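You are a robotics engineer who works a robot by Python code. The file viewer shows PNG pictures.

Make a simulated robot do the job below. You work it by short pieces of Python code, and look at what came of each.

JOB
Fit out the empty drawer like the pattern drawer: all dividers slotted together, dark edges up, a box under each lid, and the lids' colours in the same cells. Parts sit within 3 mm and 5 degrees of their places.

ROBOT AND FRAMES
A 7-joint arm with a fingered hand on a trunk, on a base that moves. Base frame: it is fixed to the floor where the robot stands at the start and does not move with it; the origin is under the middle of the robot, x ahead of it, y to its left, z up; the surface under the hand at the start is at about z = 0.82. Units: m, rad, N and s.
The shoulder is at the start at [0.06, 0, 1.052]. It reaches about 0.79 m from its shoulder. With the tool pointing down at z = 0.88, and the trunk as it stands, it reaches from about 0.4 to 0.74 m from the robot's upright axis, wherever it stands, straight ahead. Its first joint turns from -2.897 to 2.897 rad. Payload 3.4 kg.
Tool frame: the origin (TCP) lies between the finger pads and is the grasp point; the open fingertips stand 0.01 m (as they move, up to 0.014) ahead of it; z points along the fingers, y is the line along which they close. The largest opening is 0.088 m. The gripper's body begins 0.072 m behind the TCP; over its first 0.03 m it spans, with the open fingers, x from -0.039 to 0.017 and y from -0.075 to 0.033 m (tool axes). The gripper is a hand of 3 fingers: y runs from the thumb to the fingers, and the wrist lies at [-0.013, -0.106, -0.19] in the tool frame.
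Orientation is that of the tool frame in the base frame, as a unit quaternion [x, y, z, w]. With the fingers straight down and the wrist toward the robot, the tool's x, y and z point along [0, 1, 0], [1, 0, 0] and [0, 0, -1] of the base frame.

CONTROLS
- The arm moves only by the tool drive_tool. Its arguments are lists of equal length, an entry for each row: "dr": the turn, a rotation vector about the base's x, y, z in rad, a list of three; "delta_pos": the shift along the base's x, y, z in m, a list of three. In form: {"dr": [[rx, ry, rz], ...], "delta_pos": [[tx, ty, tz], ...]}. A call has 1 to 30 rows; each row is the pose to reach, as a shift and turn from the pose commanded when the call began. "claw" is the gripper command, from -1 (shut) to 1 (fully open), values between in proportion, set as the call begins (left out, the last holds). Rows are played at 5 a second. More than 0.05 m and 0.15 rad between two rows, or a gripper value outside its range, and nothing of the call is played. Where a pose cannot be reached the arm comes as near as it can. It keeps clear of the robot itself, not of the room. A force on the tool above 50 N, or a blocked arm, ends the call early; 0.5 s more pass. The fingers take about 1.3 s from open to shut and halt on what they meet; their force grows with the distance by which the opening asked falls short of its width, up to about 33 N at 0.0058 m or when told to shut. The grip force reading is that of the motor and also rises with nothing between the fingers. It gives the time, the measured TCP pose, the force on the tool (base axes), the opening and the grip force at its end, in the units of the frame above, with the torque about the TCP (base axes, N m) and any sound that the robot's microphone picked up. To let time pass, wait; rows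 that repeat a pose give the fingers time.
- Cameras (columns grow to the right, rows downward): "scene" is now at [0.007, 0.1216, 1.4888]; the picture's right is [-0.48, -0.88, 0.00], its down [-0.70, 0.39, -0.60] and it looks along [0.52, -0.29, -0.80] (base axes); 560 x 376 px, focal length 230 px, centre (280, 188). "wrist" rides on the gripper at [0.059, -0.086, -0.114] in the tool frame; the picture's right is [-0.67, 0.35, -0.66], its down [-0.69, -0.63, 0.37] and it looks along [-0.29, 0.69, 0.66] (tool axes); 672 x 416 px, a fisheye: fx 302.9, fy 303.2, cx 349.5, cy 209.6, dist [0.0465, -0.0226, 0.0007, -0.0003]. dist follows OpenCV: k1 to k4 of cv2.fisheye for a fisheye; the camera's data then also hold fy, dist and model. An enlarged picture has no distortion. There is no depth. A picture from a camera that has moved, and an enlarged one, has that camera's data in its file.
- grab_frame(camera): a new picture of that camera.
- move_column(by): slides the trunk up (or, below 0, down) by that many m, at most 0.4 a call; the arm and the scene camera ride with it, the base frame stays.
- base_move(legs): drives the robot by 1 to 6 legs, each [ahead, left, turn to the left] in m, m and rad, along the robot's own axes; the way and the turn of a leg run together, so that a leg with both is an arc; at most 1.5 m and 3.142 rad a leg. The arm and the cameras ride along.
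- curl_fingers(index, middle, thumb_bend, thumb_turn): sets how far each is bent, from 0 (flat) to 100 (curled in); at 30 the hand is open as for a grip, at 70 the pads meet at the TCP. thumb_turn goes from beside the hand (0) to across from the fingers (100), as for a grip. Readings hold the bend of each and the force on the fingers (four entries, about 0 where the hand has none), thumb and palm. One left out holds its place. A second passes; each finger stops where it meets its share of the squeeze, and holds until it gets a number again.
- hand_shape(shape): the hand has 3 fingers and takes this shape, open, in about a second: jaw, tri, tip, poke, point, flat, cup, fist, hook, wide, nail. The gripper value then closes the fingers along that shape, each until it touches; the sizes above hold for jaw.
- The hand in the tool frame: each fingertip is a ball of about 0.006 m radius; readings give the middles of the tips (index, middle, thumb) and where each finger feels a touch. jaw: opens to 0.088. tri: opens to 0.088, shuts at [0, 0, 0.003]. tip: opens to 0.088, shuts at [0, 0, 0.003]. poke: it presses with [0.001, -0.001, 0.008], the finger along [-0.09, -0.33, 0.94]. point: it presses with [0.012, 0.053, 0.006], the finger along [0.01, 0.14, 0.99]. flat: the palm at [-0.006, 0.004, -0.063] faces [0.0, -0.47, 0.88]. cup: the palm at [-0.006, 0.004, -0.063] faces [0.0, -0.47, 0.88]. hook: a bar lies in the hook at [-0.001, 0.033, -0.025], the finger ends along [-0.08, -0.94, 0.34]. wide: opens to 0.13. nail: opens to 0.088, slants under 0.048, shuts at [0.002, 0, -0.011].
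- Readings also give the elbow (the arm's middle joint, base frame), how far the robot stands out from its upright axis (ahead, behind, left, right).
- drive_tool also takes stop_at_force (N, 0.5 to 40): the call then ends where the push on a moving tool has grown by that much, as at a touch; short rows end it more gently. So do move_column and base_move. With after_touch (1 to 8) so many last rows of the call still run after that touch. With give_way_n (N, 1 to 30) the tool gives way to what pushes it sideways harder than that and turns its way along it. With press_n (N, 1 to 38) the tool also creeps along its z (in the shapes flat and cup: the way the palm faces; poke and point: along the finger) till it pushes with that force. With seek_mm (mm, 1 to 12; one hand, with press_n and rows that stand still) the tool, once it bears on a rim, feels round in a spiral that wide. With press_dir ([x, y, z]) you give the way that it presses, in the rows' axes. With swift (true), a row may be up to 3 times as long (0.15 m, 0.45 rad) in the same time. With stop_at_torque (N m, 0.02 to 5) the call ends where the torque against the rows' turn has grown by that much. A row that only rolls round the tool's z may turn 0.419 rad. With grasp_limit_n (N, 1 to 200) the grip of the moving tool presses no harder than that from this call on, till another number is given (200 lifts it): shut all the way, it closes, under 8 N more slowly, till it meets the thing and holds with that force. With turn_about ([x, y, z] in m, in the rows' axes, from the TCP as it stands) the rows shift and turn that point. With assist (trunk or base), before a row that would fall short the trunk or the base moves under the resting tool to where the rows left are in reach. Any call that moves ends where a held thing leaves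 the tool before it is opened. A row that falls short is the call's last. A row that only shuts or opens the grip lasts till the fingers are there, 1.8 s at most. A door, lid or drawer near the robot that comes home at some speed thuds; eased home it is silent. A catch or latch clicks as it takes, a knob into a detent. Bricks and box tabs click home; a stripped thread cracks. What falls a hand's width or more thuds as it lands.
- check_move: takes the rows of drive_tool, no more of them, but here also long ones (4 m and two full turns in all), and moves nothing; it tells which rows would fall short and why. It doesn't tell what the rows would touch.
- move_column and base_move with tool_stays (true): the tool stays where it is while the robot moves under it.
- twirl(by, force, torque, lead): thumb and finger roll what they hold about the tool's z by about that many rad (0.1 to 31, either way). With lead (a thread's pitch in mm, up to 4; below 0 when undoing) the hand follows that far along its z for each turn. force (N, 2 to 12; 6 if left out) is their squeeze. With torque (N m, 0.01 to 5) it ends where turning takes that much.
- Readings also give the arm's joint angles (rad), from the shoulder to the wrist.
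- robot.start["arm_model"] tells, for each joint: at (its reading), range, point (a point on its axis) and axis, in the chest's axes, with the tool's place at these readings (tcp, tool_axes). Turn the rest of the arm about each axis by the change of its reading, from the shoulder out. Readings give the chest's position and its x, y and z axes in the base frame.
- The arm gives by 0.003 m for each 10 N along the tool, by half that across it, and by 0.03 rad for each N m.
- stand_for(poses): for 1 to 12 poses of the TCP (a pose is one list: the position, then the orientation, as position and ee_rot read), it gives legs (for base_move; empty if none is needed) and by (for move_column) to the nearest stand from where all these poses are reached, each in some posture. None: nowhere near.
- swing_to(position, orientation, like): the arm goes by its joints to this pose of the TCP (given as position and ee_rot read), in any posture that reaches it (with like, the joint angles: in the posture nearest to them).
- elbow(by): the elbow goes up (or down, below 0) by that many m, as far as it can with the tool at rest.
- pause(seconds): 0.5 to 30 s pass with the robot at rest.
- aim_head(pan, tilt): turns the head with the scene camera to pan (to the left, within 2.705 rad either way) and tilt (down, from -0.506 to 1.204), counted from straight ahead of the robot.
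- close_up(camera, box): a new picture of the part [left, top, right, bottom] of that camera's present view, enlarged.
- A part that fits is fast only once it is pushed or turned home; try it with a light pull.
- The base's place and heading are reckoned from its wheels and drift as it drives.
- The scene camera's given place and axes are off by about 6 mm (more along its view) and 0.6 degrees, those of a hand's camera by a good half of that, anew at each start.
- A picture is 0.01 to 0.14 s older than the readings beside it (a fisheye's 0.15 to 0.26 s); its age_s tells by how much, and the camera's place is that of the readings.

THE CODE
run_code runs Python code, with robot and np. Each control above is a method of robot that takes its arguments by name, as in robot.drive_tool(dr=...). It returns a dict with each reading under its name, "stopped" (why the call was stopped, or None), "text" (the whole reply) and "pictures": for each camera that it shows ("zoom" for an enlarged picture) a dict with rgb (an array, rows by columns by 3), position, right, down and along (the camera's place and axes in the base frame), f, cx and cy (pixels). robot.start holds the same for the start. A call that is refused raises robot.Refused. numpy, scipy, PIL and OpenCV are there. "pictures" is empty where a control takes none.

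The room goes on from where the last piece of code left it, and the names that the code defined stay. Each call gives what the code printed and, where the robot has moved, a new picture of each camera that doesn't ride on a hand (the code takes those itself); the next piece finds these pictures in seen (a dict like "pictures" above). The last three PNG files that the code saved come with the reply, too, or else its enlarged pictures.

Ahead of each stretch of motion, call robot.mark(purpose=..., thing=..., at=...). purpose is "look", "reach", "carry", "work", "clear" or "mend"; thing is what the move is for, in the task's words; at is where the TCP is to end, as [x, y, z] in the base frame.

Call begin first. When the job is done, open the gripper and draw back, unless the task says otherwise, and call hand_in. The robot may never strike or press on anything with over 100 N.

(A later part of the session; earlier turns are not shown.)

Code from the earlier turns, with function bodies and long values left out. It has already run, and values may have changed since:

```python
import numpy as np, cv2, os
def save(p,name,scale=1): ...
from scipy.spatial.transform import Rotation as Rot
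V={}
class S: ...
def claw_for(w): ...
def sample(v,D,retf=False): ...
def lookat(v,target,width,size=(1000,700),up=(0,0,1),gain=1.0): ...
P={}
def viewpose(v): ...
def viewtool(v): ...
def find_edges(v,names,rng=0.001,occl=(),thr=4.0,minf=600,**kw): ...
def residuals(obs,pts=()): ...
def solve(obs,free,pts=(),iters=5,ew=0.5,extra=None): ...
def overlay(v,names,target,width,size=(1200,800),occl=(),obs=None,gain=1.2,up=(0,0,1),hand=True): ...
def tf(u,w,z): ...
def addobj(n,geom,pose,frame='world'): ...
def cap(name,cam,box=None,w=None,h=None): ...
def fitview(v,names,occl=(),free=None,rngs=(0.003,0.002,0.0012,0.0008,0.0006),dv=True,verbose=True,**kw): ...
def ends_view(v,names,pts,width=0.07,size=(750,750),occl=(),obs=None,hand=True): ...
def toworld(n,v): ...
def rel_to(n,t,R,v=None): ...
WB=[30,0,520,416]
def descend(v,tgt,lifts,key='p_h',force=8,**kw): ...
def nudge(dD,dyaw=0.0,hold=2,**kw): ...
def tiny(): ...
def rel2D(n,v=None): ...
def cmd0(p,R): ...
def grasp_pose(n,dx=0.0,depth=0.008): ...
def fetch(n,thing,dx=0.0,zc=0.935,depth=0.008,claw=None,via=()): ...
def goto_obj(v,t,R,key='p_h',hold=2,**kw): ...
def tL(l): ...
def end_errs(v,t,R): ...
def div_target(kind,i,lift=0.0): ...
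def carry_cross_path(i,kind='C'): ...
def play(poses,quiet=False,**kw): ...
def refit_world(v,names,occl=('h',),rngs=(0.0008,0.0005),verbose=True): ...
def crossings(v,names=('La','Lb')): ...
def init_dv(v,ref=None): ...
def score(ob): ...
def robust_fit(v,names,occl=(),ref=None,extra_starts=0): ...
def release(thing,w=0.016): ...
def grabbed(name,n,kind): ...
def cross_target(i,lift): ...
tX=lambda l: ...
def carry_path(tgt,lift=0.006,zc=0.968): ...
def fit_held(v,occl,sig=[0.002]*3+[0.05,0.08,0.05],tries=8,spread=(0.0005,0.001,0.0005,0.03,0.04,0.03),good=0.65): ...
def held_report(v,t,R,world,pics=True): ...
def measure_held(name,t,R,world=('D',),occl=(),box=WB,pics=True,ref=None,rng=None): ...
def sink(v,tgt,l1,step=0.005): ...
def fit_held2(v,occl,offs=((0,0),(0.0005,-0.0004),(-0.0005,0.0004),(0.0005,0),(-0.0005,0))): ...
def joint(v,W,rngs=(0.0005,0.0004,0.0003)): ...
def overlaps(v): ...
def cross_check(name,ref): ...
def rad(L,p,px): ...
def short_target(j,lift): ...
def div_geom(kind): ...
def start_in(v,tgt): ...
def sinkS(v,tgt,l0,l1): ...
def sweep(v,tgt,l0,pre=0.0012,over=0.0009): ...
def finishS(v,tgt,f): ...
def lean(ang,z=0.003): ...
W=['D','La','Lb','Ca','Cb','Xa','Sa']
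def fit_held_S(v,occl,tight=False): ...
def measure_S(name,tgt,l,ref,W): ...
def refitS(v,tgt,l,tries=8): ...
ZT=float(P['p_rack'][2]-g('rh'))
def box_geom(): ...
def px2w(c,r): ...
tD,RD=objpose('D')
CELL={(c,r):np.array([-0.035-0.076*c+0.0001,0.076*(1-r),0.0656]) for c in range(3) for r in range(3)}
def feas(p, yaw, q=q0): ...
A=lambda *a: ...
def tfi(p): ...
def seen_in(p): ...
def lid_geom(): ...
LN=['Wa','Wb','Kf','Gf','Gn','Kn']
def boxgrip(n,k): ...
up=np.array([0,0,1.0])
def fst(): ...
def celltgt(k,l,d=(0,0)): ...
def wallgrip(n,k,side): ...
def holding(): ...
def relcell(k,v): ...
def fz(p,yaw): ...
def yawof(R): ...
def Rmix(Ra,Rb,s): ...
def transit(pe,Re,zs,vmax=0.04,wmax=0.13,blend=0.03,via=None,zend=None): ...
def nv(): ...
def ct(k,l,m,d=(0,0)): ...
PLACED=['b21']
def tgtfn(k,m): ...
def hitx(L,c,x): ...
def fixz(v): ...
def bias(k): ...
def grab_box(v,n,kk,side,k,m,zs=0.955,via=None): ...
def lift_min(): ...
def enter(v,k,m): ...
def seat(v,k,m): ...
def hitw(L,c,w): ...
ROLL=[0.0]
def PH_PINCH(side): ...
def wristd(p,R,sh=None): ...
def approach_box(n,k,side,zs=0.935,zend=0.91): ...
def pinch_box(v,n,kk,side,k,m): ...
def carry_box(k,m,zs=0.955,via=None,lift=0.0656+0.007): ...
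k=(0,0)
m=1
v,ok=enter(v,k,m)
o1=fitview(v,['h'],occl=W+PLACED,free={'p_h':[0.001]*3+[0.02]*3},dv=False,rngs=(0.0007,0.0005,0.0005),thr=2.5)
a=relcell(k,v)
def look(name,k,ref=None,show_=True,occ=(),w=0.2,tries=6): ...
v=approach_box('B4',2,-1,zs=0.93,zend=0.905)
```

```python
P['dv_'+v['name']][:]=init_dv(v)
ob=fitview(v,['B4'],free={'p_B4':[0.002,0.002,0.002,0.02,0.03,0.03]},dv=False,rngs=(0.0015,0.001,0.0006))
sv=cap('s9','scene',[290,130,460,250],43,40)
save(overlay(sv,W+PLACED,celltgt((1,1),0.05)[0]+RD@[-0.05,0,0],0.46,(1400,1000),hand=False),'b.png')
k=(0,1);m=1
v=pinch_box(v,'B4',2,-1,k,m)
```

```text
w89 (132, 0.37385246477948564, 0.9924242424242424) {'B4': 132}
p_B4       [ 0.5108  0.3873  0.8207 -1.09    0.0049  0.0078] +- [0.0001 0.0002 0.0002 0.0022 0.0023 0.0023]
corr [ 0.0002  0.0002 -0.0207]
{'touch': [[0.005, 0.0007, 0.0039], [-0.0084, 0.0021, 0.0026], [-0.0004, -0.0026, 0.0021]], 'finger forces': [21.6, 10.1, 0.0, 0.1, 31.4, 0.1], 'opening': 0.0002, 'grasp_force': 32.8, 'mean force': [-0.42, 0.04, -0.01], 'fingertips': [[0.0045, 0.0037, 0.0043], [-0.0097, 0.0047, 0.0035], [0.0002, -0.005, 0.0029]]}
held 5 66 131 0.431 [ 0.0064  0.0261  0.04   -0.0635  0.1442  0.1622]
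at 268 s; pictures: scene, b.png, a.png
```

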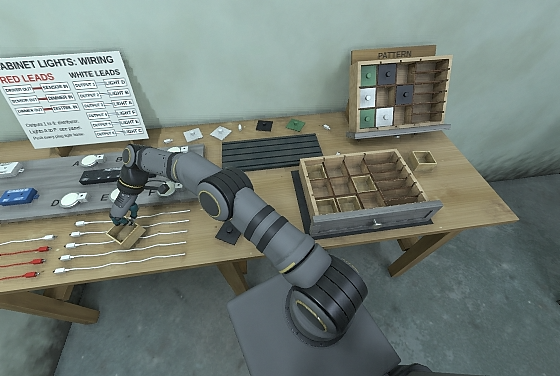

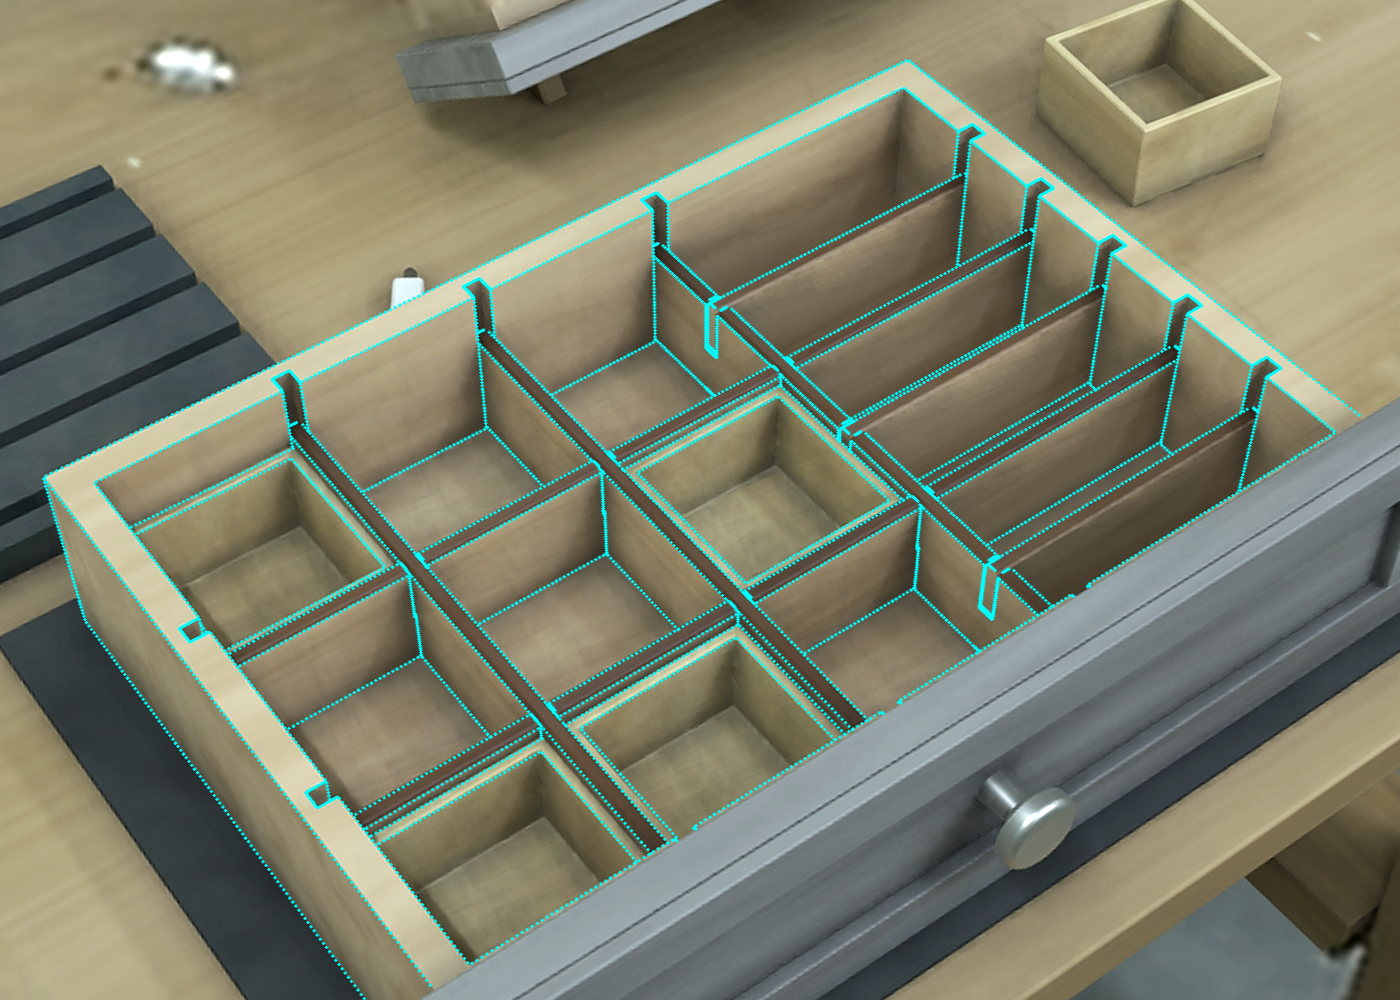

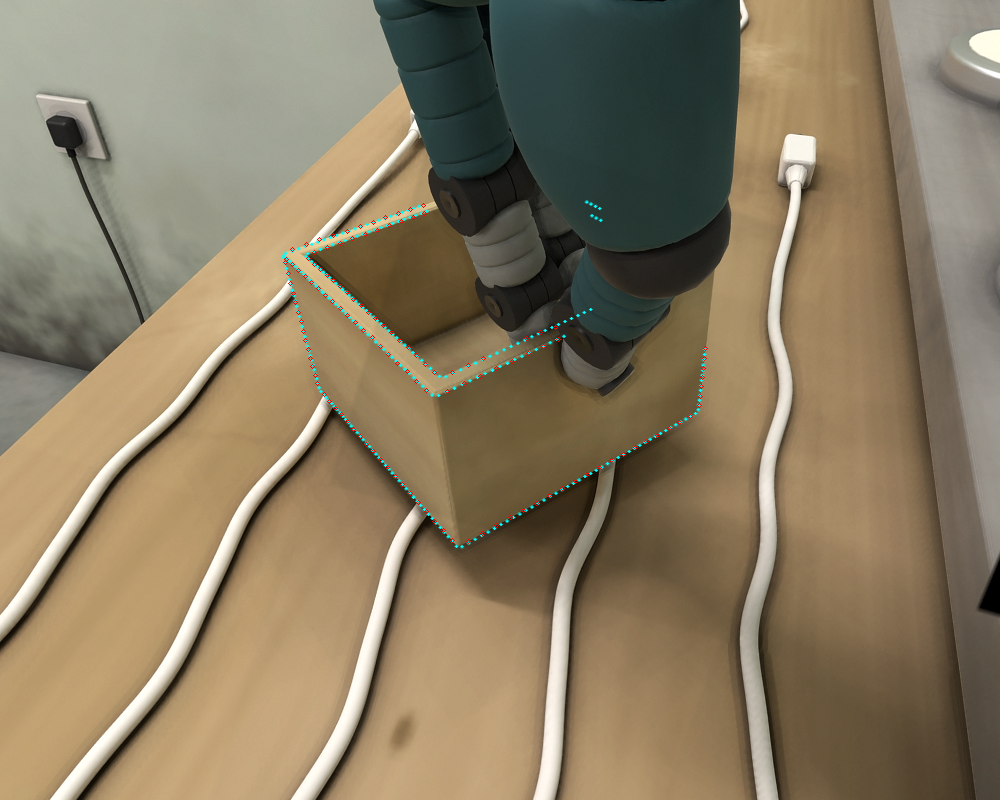

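```python
b0=P['box'].copy()
for n,vn in [('B1','s4'),('B2','s4'),('B3','s4'),('B4','s4'),('B4','s5'),('B5','s9')]:
    p0=P['p_'+n].copy();P['p_'+n][2]=ZT;P['p_'+n][4:]=0
    for rng in (0.0012,0.0008,0.0006):
        ob=find_edges(V[vn],[n],rng,hand=False);s=solve(ob,{'p_'+n:[0.003,0.003,0,0.05,0,0],'box':[0.002,0.002,0.004,0]})
    print(n,vn,s,P['box'],P['p_'+n]);P['box'][:]=b0;P['p_'+n][:]=p0
ob=fitview(v,['h'],free={'p_h':[0.002]*3+[0.05]*3},dv=False,rngs=(0.0015,0.001,0.0007,0.0005),thr=2.5)
o,Rt=viewtool(v);save(overlay(v,['h'],o+Rt@P['p_h'][:3]+[0,0,0.02],0.13,(1200,1100),obs=ob),'a.png')
```

```text
B1 s4 (205, 0.13322670880170082, 1.0) [0.034  0.0036 0.0393 0.003 ] [ 0.4899 -0.0466  0.8214 -0.9463  0.      0.    ]
B2 s4 (202, 0.10527626538159378, 1.0) [0.034  0.0036 0.0388 0.003 ] [ 0.334  -0.0138  0.8214 -1.0207  0.      0.    ]
B3 s4 (207, 0.13957977525529844, 1.0) [0.0341 0.0036 0.0388 0.003 ] [ 0.4841  0.2182  0.8214 -0.5894  0.      0.    ]
B4 s4 (191, 0.12379041315456712, 1.0) [0.0341 0.0037 0.0391 0.003 ] [ 0.5106  0.3871  0.8214 -1.093   0.      0.    ]
B4 s5 (192, 0.1070238393516969, 1.0) [0.0341 0.0037 0.0393 0.003 ] [ 0.5105  0.3871  0.8214 -1.0933  0.      0.    ]
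B5 s9 (204, 0.23958178351509613, 1.0) [0.0342 0.0038 0.0381 0.003 ] [ 0.2988 -0.651   0.8214 -0.4696  0.      0.    ]
w90 (133, 0.43371326636331503, 0.9849624060150376) {'h': 133}
p_h        [ 0.0064  0.0261  0.04   -0.063   0.1459  0.1621] +- [0.0001 0.0002 0.0002 0.0022 0.0024 0.0023]
at 268 s; pictures: a.png
```

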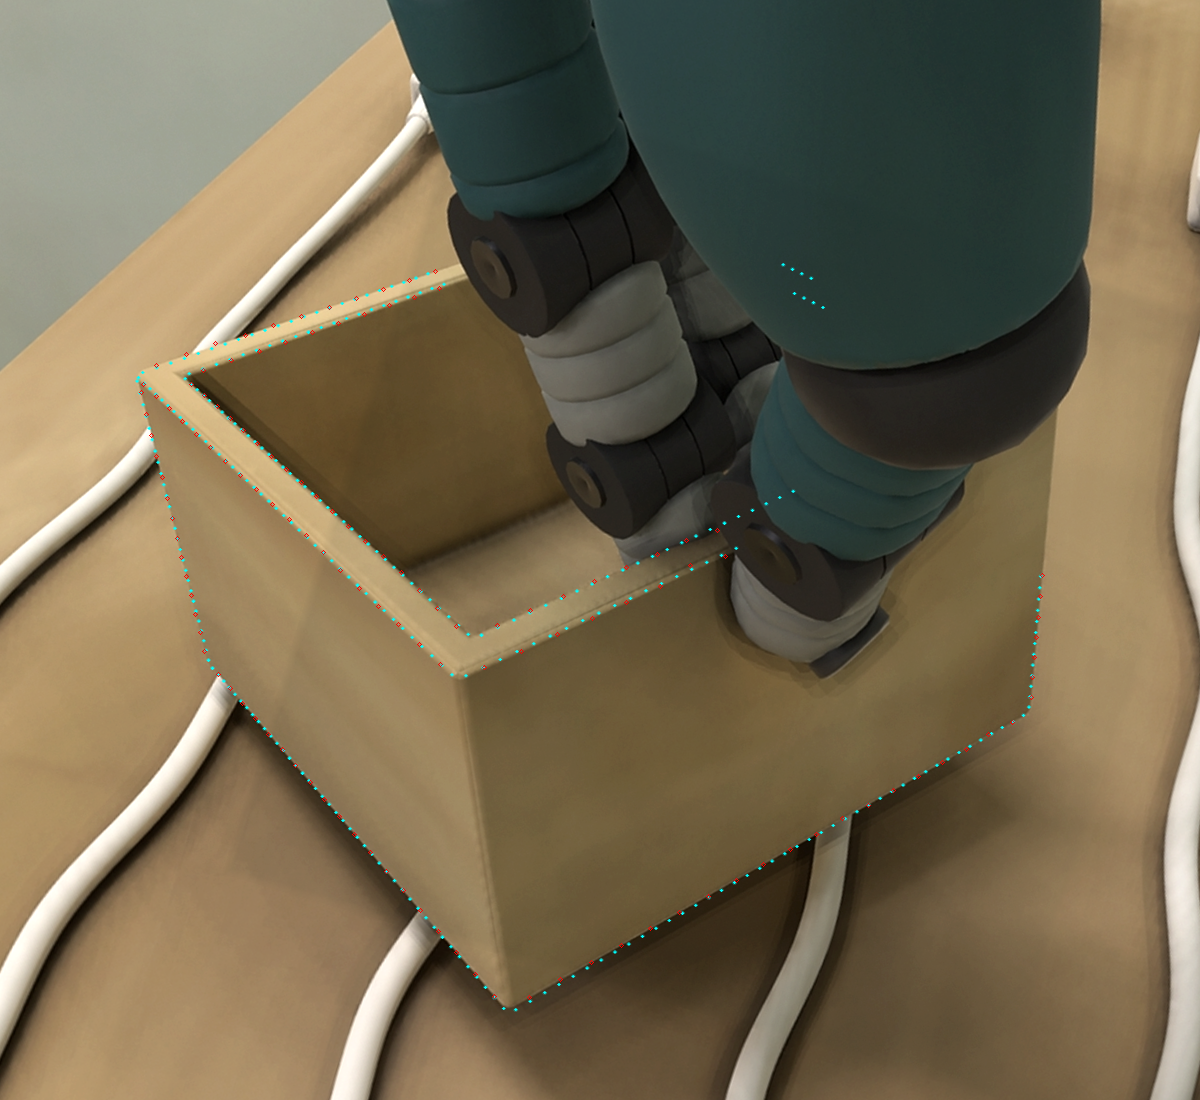

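```python
v=carry_box(k,m,zs=0.957,lift=0.0656+0.008)
```

```text
time_s 274.0 | position [0.3423, -0.2444, 0.9428] | ee_rot [0.205, 0.972, 0.06, 0.094] | contact_force [0.1, 0.1, 0.2] | wrist_torque [-0.01, 0.0, 0.01] | opening 0.0002 | grasp_force 33.2 | finger forces [22.5, 10.7, 0.0, 0.0, 33.3, 0.0] | joint angles [0.916, 0.468, -0.145, 1.733, 0.771, 1.461, -2.569] | stopped None
{'touch': [[0.0051, 0.0007, 0.0029], [-0.011, 0.0013, 0.0016], [0.0001, -0.0031, 0.0019]], 'finger forces': [22.5, 10.7, 0.0, 0.0, 33.3, 0.0], 'opening': 0.0002, 'grasp_force': 33.2, 'mean force': [-0.04, 0.13, -0.15], 'fingertips': [[0.0045, 0.0037, 0.0043], [-0.0111, 0.0045, 0.0021], [-0.0006, -0.0055, 0.0016]]}
held 5 64 120 0.37 [ 0.0044  0.0249  0.0405 -0.0148  0.1714  0.152 ]
   start 512 0.405 [ 0.0017 -0.0012  0.0025 -0.0011  0.0003 -0.0012]
   start 513 0.404 [ 0.0017 -0.0012  0.0025 -0.0011  0.0003 -0.0012]
   start 513 0.404 [ 0.0017 -0.0012  0.0025 -0.0011  0.0003 -0.0012]
held [ 0.0044  0.0249  0.0405 -0.0145  0.1715  0.1521]
rel (mm, rad) [ -3.256    0.8882 -73.8294  -0.0077  -0.0142   0.0507] off [0.0019 0.0003 0.0009] n 124 0.36 982 0.4
at 274 s; pictures: scene, a.png
```

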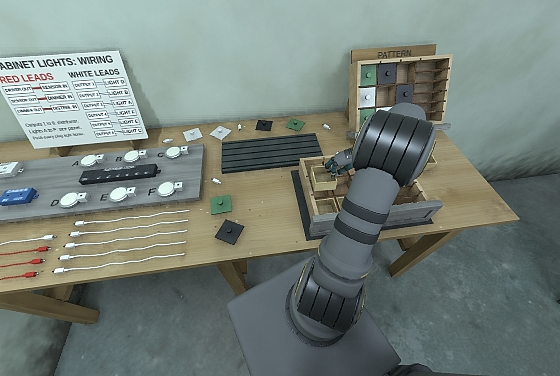

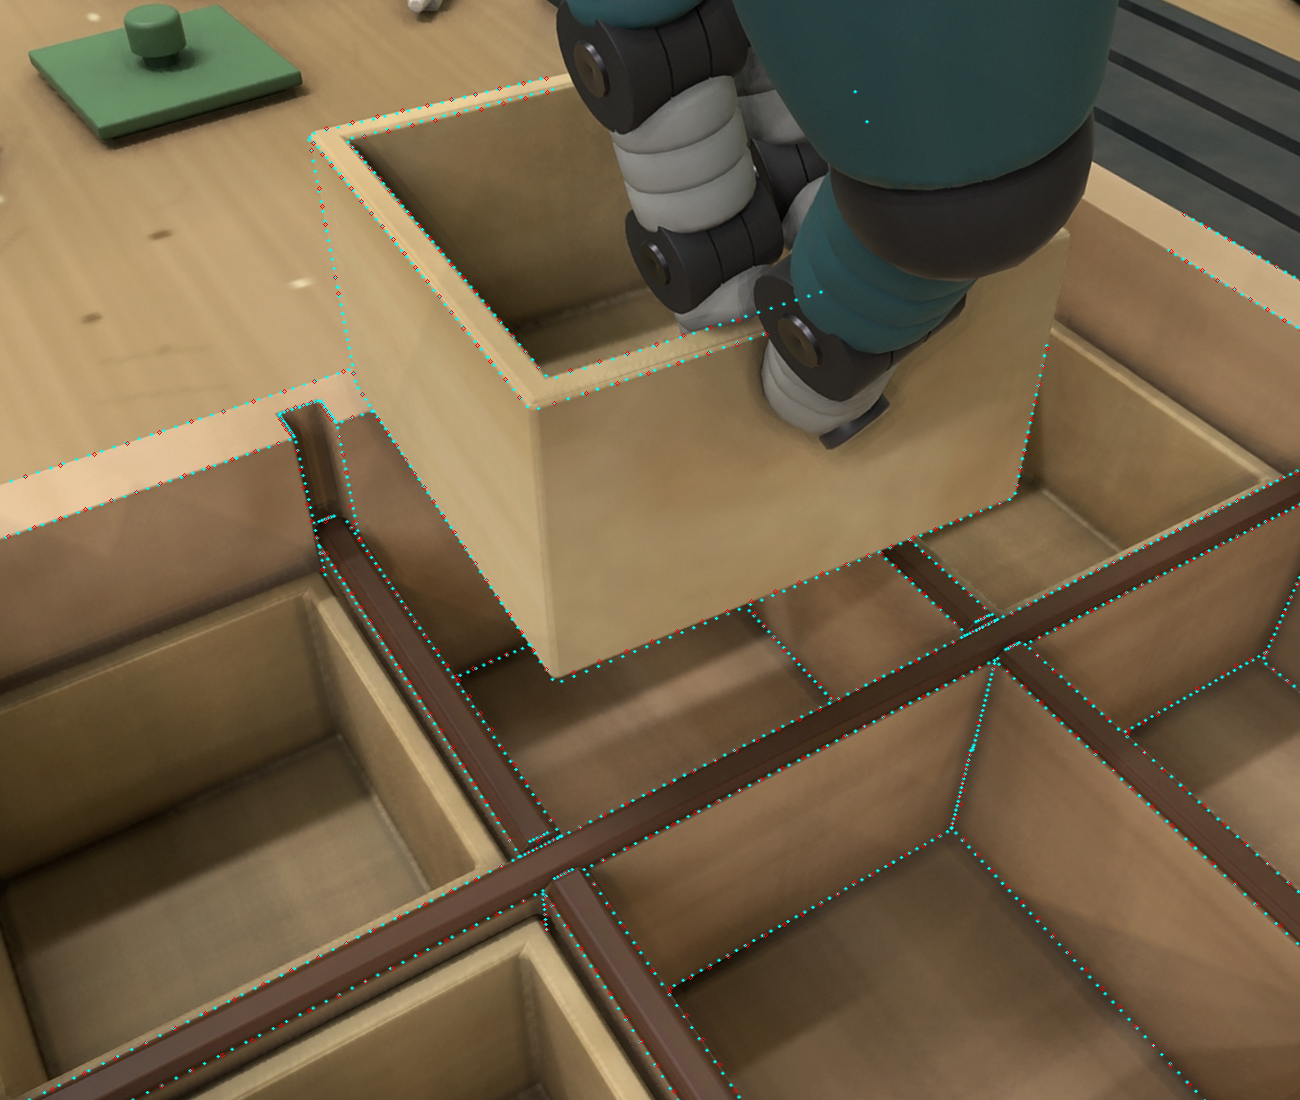

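```python
print(lift_min())
v,ok=enter(v,k,m);print(ok)
if ok: v=seat(v,k,m)
```

```text
(np.float64(0.019338766685234116), array([0.0082, 0.0036, 0.0064]))
time_s 276.8 | position [0.3443, -0.2405, 0.9066] | ee_rot [0.183, 0.976, 0.072, 0.09] | contact_force [-1.0, -2.4, 0.3] | wrist_torque [0.0, 0.01, -0.03] | opening 0.0002 | grasp_force 33.1 | finger forces [21.2, 10.9, 0.1, 0.0, 34.6, 0.0] | joint angles [0.922, 0.569, -0.126, 1.717, 0.771, 1.431, -2.641] | stopped None
   start 398 0.404 [ 0.0009 -0.0011  0.0006  0.0005  0.      0.0013]
   start 398 0.405 [ 0.0009 -0.0011  0.0006  0.0005  0.      0.0013]
   start 398 0.403 [ 0.0009 -0.0011  0.0006  0.0005  0.      0.0013]
held [ 0.0046  0.0245  0.0403 -0.0188  0.168   0.1367]
rel (mm, rad) [  0.4803   0.0783 -38.2679  -0.0164   0.0066  -0.0003] off [0.0023 0.001  0.0009] n 94 0.31 755 0.4
True
lift 0.01940208828614085 [0.0075 0.0037 0.0065]
time_s 278.3 | position [0.345, -0.2419, 0.8878] | ee_rot [0.184, 0.977, 0.071, 0.081] | contact_force [-1.9, -1.1, 0.5] | wrist_torque [-0.03, -0.03, -0.05] | opening 0.0002 | grasp_force 33.1 | finger forces [21.6, 11.1, 0.0, 0.1, 34.1, 0.1] | joint angles [0.918, 0.62, -0.122, 1.705, 0.771, 1.403, -2.651] | stopped None
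1, 1.0]]
head pan, tilt: [-0.501, 0.932]
   start 217 0.509 [ 0.0001  0.0002 -0.0006 -0.0033  0.0004  0.0019]
   start 383 0.415 [ 0.0025  0.     -0.0008 -0.0014  0.0005 -0.0038]
   start 383 0.414 [ 0.0025  0.     -0.0008 -0.0014  0.0005 -0.0038]
w93 (79, 0.20013772343980285, 1.0) {'b01': 79}
p_b01      [-0.0354  0.0002  0.0657 -0.0028 -0.0018  0.0123] +- [0.0006 0.0004 0.0004 0.0033 0.0051 0.0041]
[-0.5351  0.1512  0.0734]
at 280 s; pictures: scene, a.png, b.png
```

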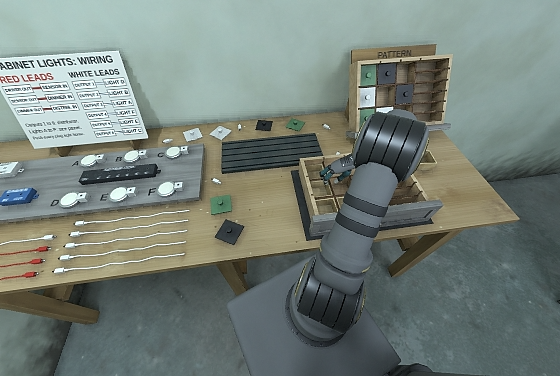

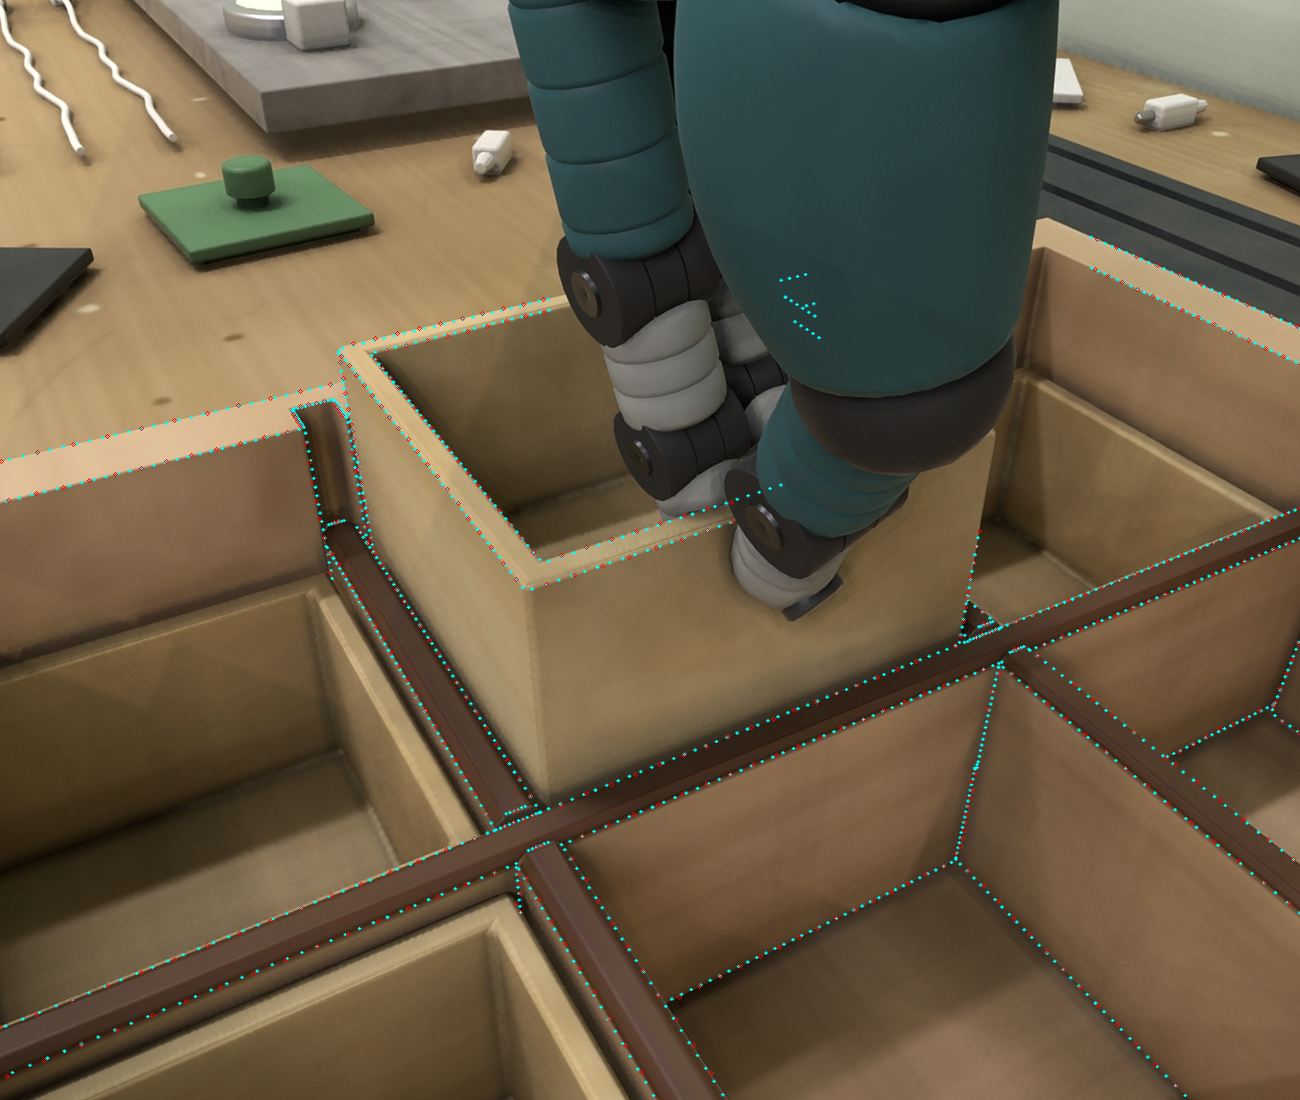

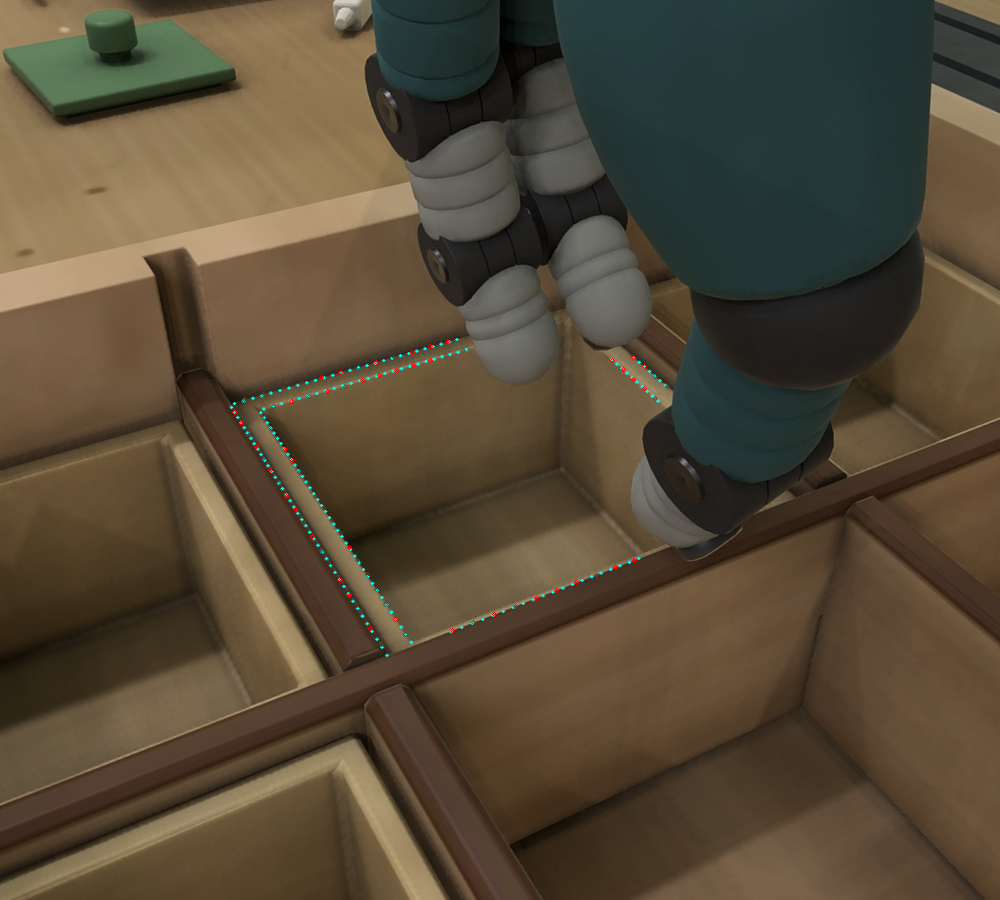

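```python
def PH_PINCH(side):
    ry=-0.02+ROLL[0];rx=0.045 if side>0 else 0.09
    M=Rot.from_rotvec([rx,ry,0]).as_matrix();c=np.array([-0.001,-0.0015,0.0028])+M@[0,-side*0.0321,0.0397-0.0055-0.008*abs(ROLL[0])]
    return np.r_[c,0.0,rx,ry]
P['p_B5'][:2]=[0.2986,-0.6503]
for rl in (0.2,0.24,0.27):
    ROLL[0]=rl;p,R=wallgrip('B5',0,-1);print(rl,wristd(p,R),wristd(p+up*0.09,R))
ROLL[0]=0.25
v=approach_box('B5',0,-1,zs=0.93,zend=0.925)
```

```text
0.2 0.5729361176859336 0.5775810369846555
0.24 0.5671486601956379 0.5716272546531517
0.27 0.5628697702254127 0.5671896484668342
18 every row is in reach
fingertips at the last pose, as now bent (base frame): [[0.289, -0.639, 0.899], [0.282, -0.651, 0.903], [0.257, -0.629, 0.897]]
time_s 284.3 | position [0.2717, -0.6365, 0.8766] | ee_rot [0.846, 0.517, -0.077, 0.102] | contact_force [0.3, 0.3, 1.0] | wrist_torque [-0.03, 0.0, -0.01] | opening 0.0208 | grasp_force 0.0 | finger forces [0.0, 0.1, 0.0, 0.1, 0.0, 0.1] | joint angles [1.216, 1.248, -0.438, 0.642, 1.136, 0.82, -1.459] | stopped None
   start 60 0.58 [ 0.0055  0.0002 -0.0011 -0.0002 -0.0005  0.0034]
   start 59 0.558 [ 0.0054  0.0002 -0.001  -0.0002 -0.0005  0.0034]
   start 59 0.559 [ 0.0054  0.0002 -0.001  -0.0002 -0.0005  0.0034]
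w94 (265, 0.4023149556581761, 0.9358490566037736) {'B5': 129, 'D': 136}
p_B5       [ 0.298  -0.6504  0.8212 -0.4665 -0.0009 -0.0021] +- [0.0002 0.0002 0.0002 0.0028 0.0016 0.0017]
dv_w94     [-0.0004  0.003  -0.0001 -0.0003 -0.0004  0.0022] +- [0.0015 0.0015 0.0011 0.0002 0.0002 0.0003]
off [ 0.003  -0.0006  0.0014] [0.0128 0.0249 0.0572 0.0071 0.0935 0.2368]
at 284 s; pictures: scene, a.png
```

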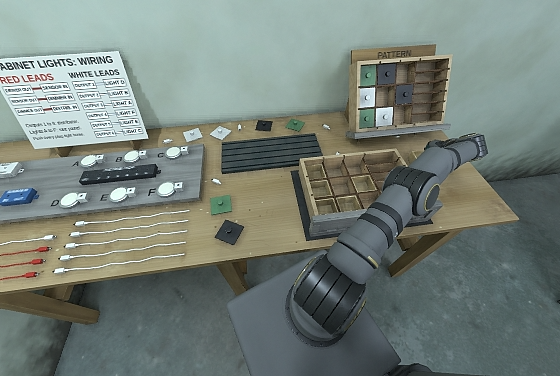

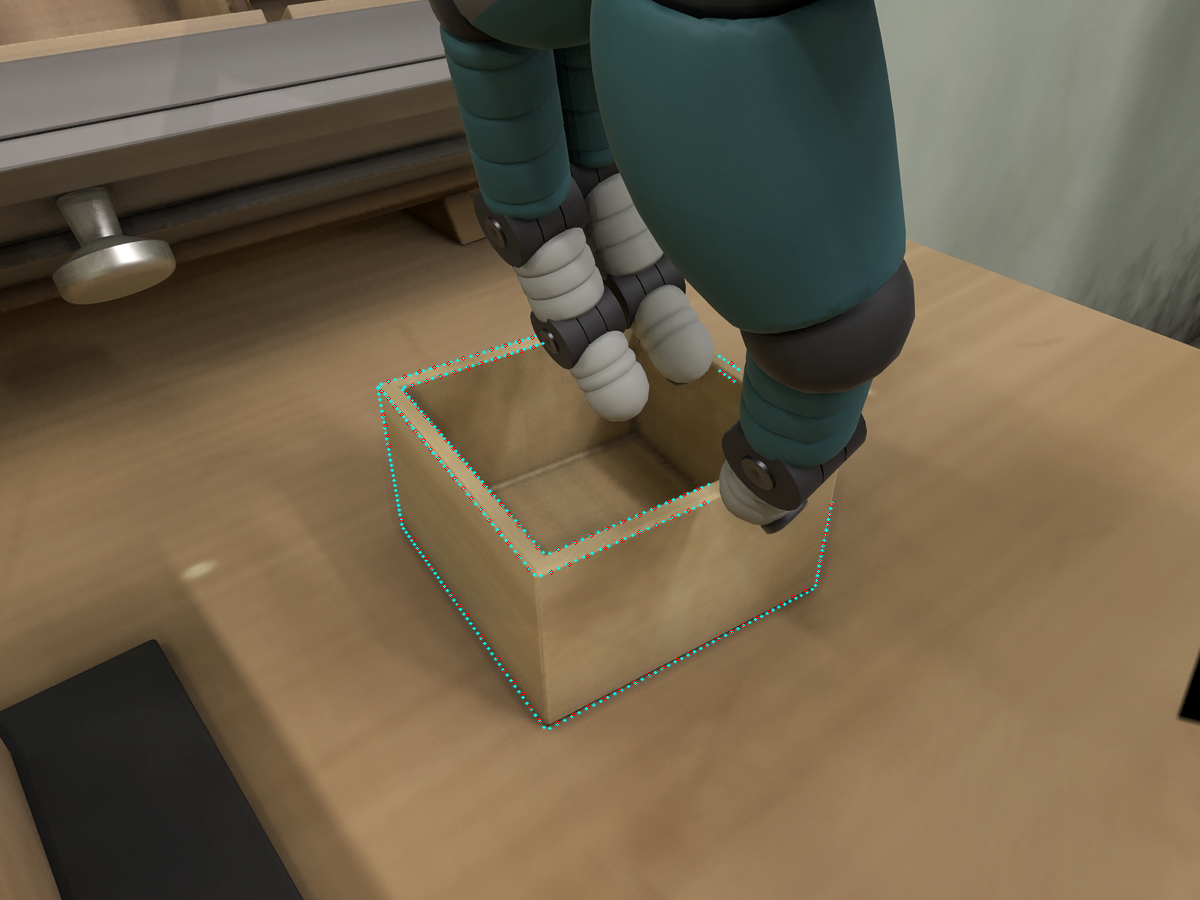

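```python
k=(1,0);m=0
v=pinch_box(v,'B5',0,-1,k,m)
if v is not None:
    print(lift_min())
    if lift_min()[1].min()>0.002: v=carry_box(k,m,zs=0.957,lift=0.0656+0.008)
```

```text
corr [-0.0003  0.0009 -0.0212]
{'touch': [[0.0046, 0.0026, 0.003], [-0.0086, 0.0022, 0.0029], [0.0002, -0.0022, 0.0022]], 'finger forces': [17.1, 9.2, 0.1, 0.0, 26.4, 0.0], 'opening': 0.0001, 'grasp_force': 33.7, 'mean force': [-0.17, -0.09, 0.08], 'fingertips': [[0.0046, 0.0045, 0.0029], [-0.0094, 0.0062, 0.0026], [0.0009, -0.0054, 0.0025]]}
held 5 56 119 0.429 [0.004  0.028  0.0368 0.0661 0.1416 0.2212]
(np.float64(0.023040828274986155), array([0.0101, 0.0061, 0.0101]))
time_s 291.3 | position [0.3697, -0.2952, 0.9387] | ee_rot [0.794, 0.593, -0.055, 0.122] | contact_force [0.3, 0.3, -0.4] | wrist_torque [-0.02, 0.03, 0.01] | opening 0.0 | grasp_force 32.8 | finger forces [21.1, 11.4, 0.0, 0.0, 32.3, 0.1] | joint angles [0.661, 0.096, -0.215, 2.265, 1.559, 0.258, -2.112] | stopped None
{'touch': [[0.005, 0.0025, 0.0018], [-0.0082, 0.0029, 0.0027], [0.0, -0.0019, 0.0019]], 'finger forces': [21.1, 11.4, 0.0, 0.0, 32.3, 0.1], 'opening': 0.0, 'grasp_force': 32.8, 'mean force': [0.66, 0.28, -0.35], 'fingertips': [[0.0046, 0.0045, 0.0029], [-0.0087, 0.0054, 0.0029], [-0.0002, -0.004, 0.0019]]}
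held 5 61 119 0.415 [0.0056 0.0276 0.0368 0.0375 0.152  0.231 ]
   start 688 0.41 [-0.001  -0.0024  0.0029 -0.0005  0.0005 -0.0004]
   start 686 0.412 [-0.001  -0.0024  0.0029 -0.0005  0.0005 -0.0004]
   start 686 0.412 [-0.001  -0.0024  0.0029 -0.0005  0.0005 -0.0004]
held [0.0056 0.0276 0.0368 0.0373 0.1522 0.2315]
rel (mm, rad) [  1.3295  -2.129  -73.0287   0.01     0.0035  -0.0268] off [ 0.0029  0.0004 -0.0001] n 124 0.46 1237 0.41
at 291 s; pictures: scene, a.png
```

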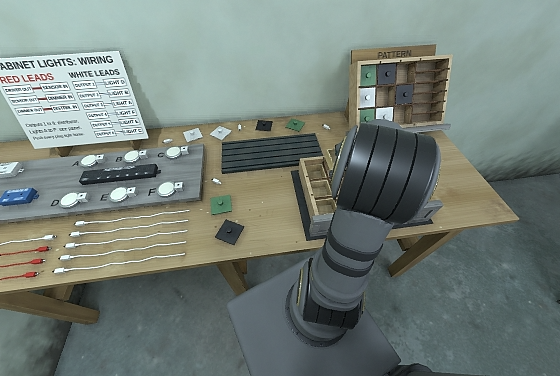

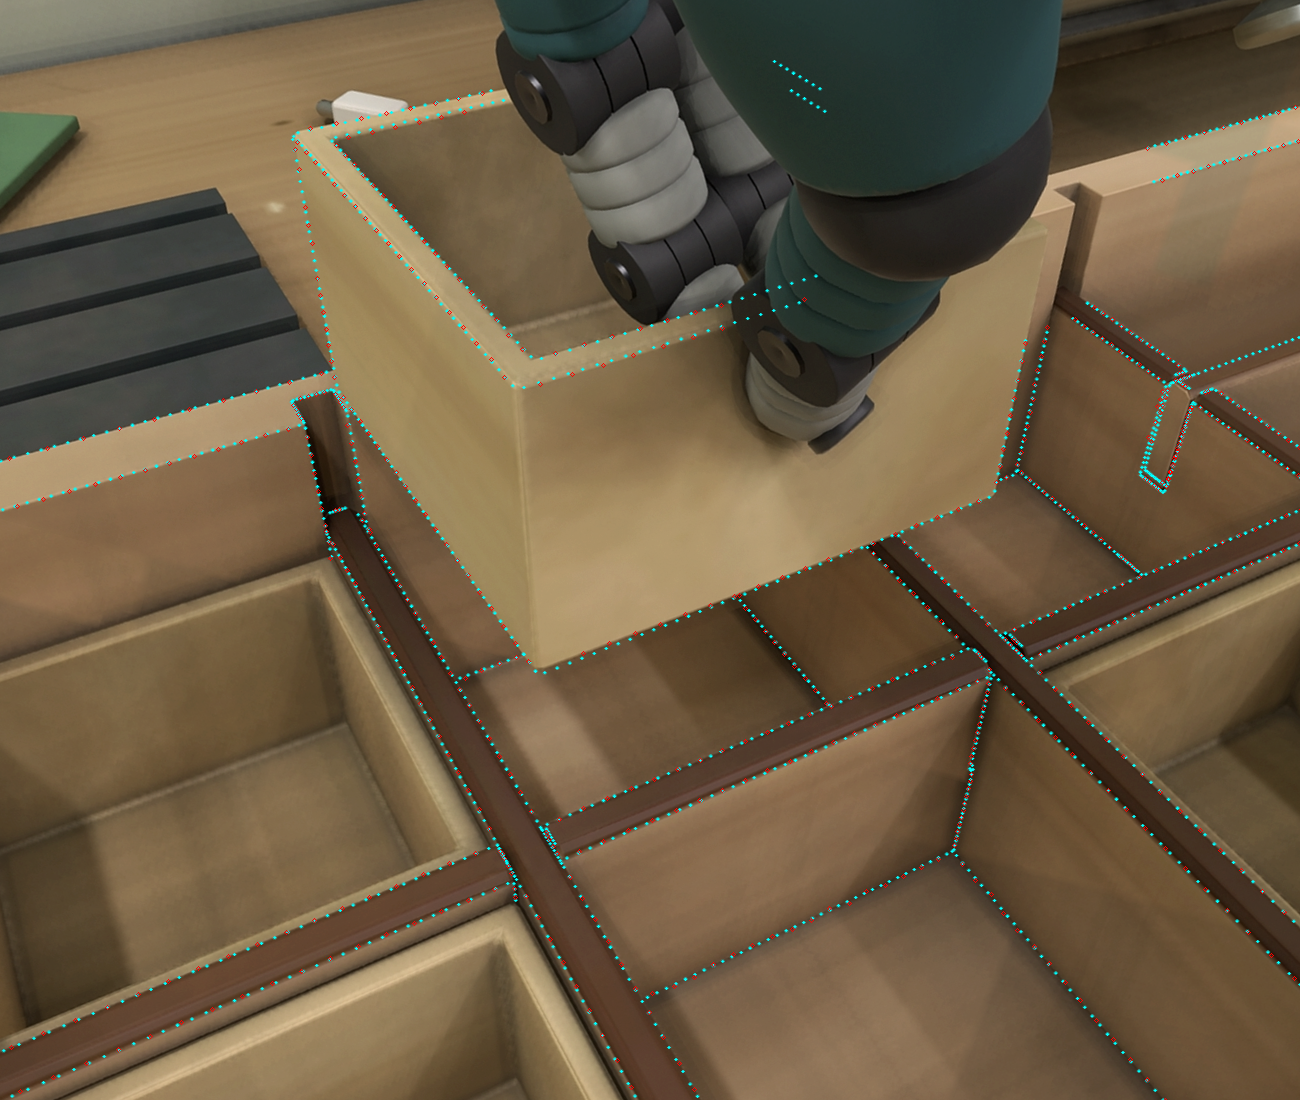

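```python
v,ok=enter(v,k,m);print(ok)
def seat(v,k,m):
    lm,dep=lift_min();print('lift',lm,dep)
    r=descend(v,tgtfn(k,m),[l for l in (0.034,0.029,0.024) if l>lm+0.003]+[lm+0.002,lm,lm],force=4)
    if r['stopped']: fst();return None
    robot.mark(purpose='clear',thing='box',at=[float(x) for x in S.p+up*0.02])
    r=play([(S.p,S.R),(S.p,S.R),(S.p+up*0.008,S.R),(S.p+up*0.018,S.R)],claw=claw_for(0.02),quiet=True);print(r['text'][-40:])
    v2=cap(nv(),'wrist',WB);n='b%d%d'%k
    addobj(n,box_geom,[*CELL[k],0,0,0],'D');PLACED.append(n)
    ob=robust_fit(v2,W,occl=PLACED,ref=v)
    o1=fitview(v2,[n],occl=W,free={'p_'+n:[0.001,0.001,0.002,0.02,0.02,0.02]},dv=False,rngs=(0.0015,0.001,0.0006));print((P['p_'+n][:3]-CELL[k])*1000)
    save(overlay(v2,[n],celltgt(k,0.04)[0],0.16,(1000,900),obs=o1,occl=W),'b.png');return v2
if ok: v=seat(v,k,m)
```

```text
time_s 294.3 | position [0.371, -0.2972, 0.904] | ee_rot [0.801, 0.582, -0.057, 0.129] | contact_force [-0.7, -0.1, 0.2] | wrist_torque [-0.03, 0.01, 0.03] | opening 0.0 | grasp_force 32.8 | finger forces [19.2, 11.5, 0.0, 0.0, 32.2, 0.0] | joint angles [0.607, 0.201, -0.257, 2.293, 2.108, 0.288, -2.63] | stopped None
held 5 44 84 0.455 [0.0059 0.0276 0.0365 0.0336 0.144  0.2437]
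   start 573 0.384 [ 0.0062 -0.0035  0.0003 -0.0011 -0.0022  0.0002]
   start 574 0.386 [ 0.0062 -0.0035  0.0003 -0.0011 -0.0022  0.0002]
   start 573 0.387 [ 0.0062 -0.0035  0.0003 -0.0011 -0.0022  0.0002]
held [0.006  0.0276 0.0365 0.0342 0.1443 0.2443]
rel (mm, rad) [  0.7543   0.3845 -39.0458  -0.0088   0.0134  -0.0046] off [0.0034 0.0006 0.0007] n 85 0.45 1039 0.39
True
lift 0.022883821863528553 [0.0104 0.0074 0.01  ]
time_s 295.6 | position [0.3721, -0.2977, 0.8885] | ee_rot [0.803, 0.579, -0.062, 0.13] | contact_force [-1.0, -0.3, -0.3] | wrist_torque [0.01, 0.03, 0.02] | opening 0.0 | grasp_force 32.4 | finger forces [19.1, 11.7, 0.0, 0.0, 32.8, 0.0] | joint angles [0.555, 0.253, -0.302, 2.3, 2.278, 0.323, -2.78] | stopped None
2, 1.0]]
head pan, tilt: [-0.501, 0.932]
   start 564 0.414 [-0.004  -0.0088  0.0006 -0.0008 -0.0005 -0.0017]
   start 564 0.414 [-0.004  -0.0088  0.0006 -0.0008 -0.0005 -0.0017]
   start 564 0.413 [-0.004  -0.0088  0.0006 -0.0008 -0.0005 -0.0017]
w98 (77, 0.2856681683016997, 0.974025974025974) {'b10': 77}
p_b10      [-0.1114  0.0754  0.0657  0.0006 -0.0107 -0.0033] +- [0.0004 0.0006 0.0004 0.0038 0.0039 0.0046]
[-0.509  -0.6053  0.096 ]
at 298 s; pictures: scene, a.png, b.png
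```

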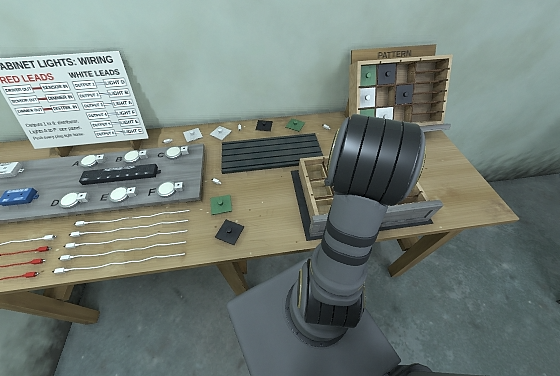

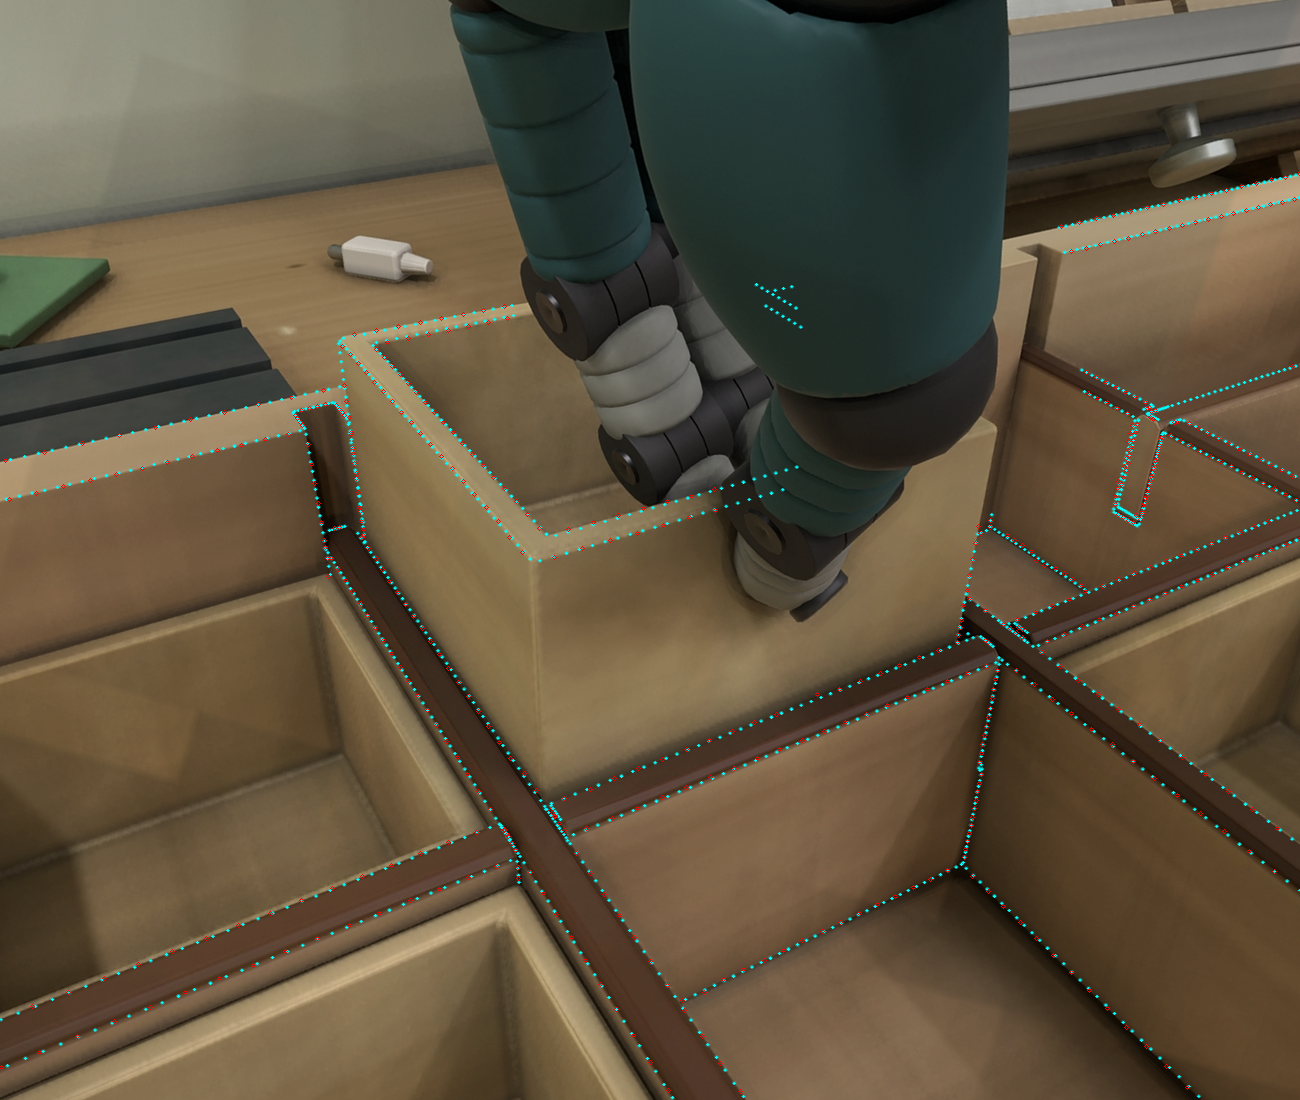

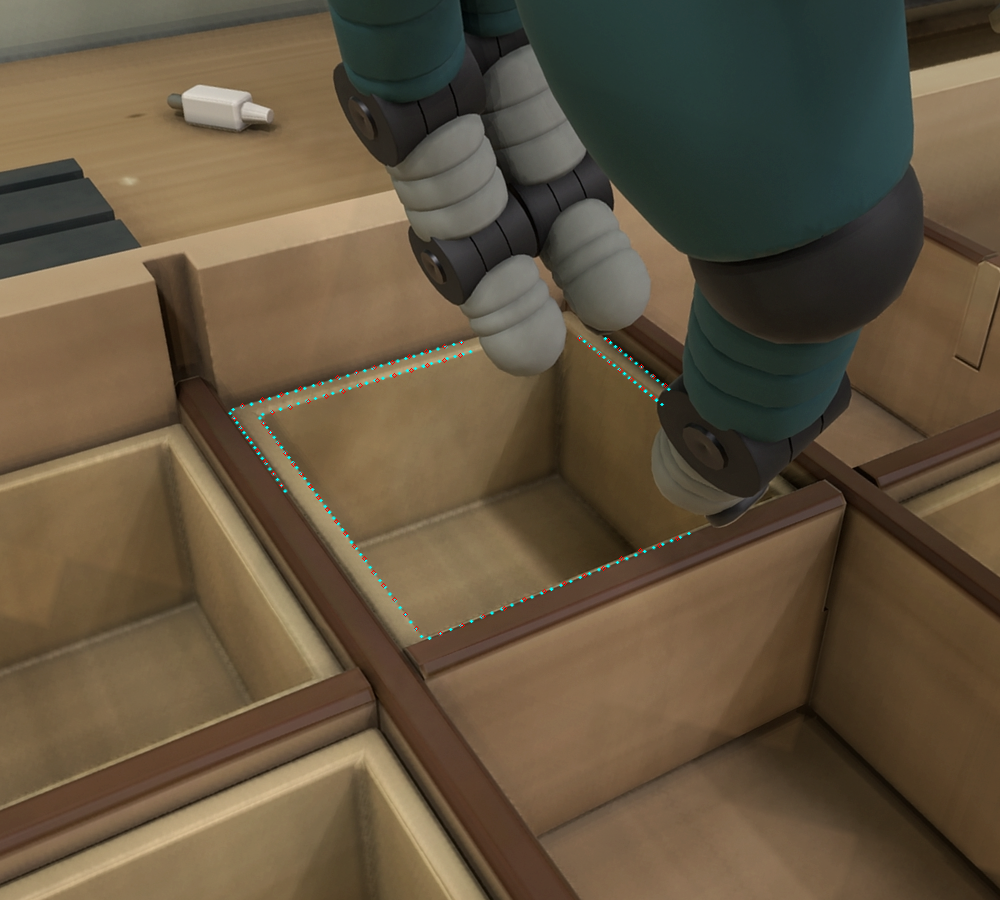

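```python
sv=V['s5']
L=lookat(sv,tf(0.70,-0.40,0.98),0.36,(1100,900),gain=1.2);
ims=[lookat(sv,P['p_'+n][:3],0.1,(300,300),gain=1.2)['rgb'] for n in LN]
save(np.hstack([L['rgb'],np.vstack(ims[:3]),np.vstack(ims[3:])]),'a.png')
for vn in ['w65','w94','w51','w56','w43']:
    o,Rc=viewpose(V[vn]);print(vn,sample(V[vn],(((tf(0.70,-0.40,0.98)-o)@Rc))[None,None,:],True)[1])
save(np.hstack([lookat(V[vn],tf(0.70,-0.40,0.98),0.36,(750,700),gain=1.4)['rgb'] for vn in ('w65','w56')]),'b.png')
```

```text
w65 [[0.]]
w94 [[0.]]
w51 [[302.9]]
w56 [[302.9]]
w43 [[302.9]]
at 298 s; pictures: a.png, b.png
```

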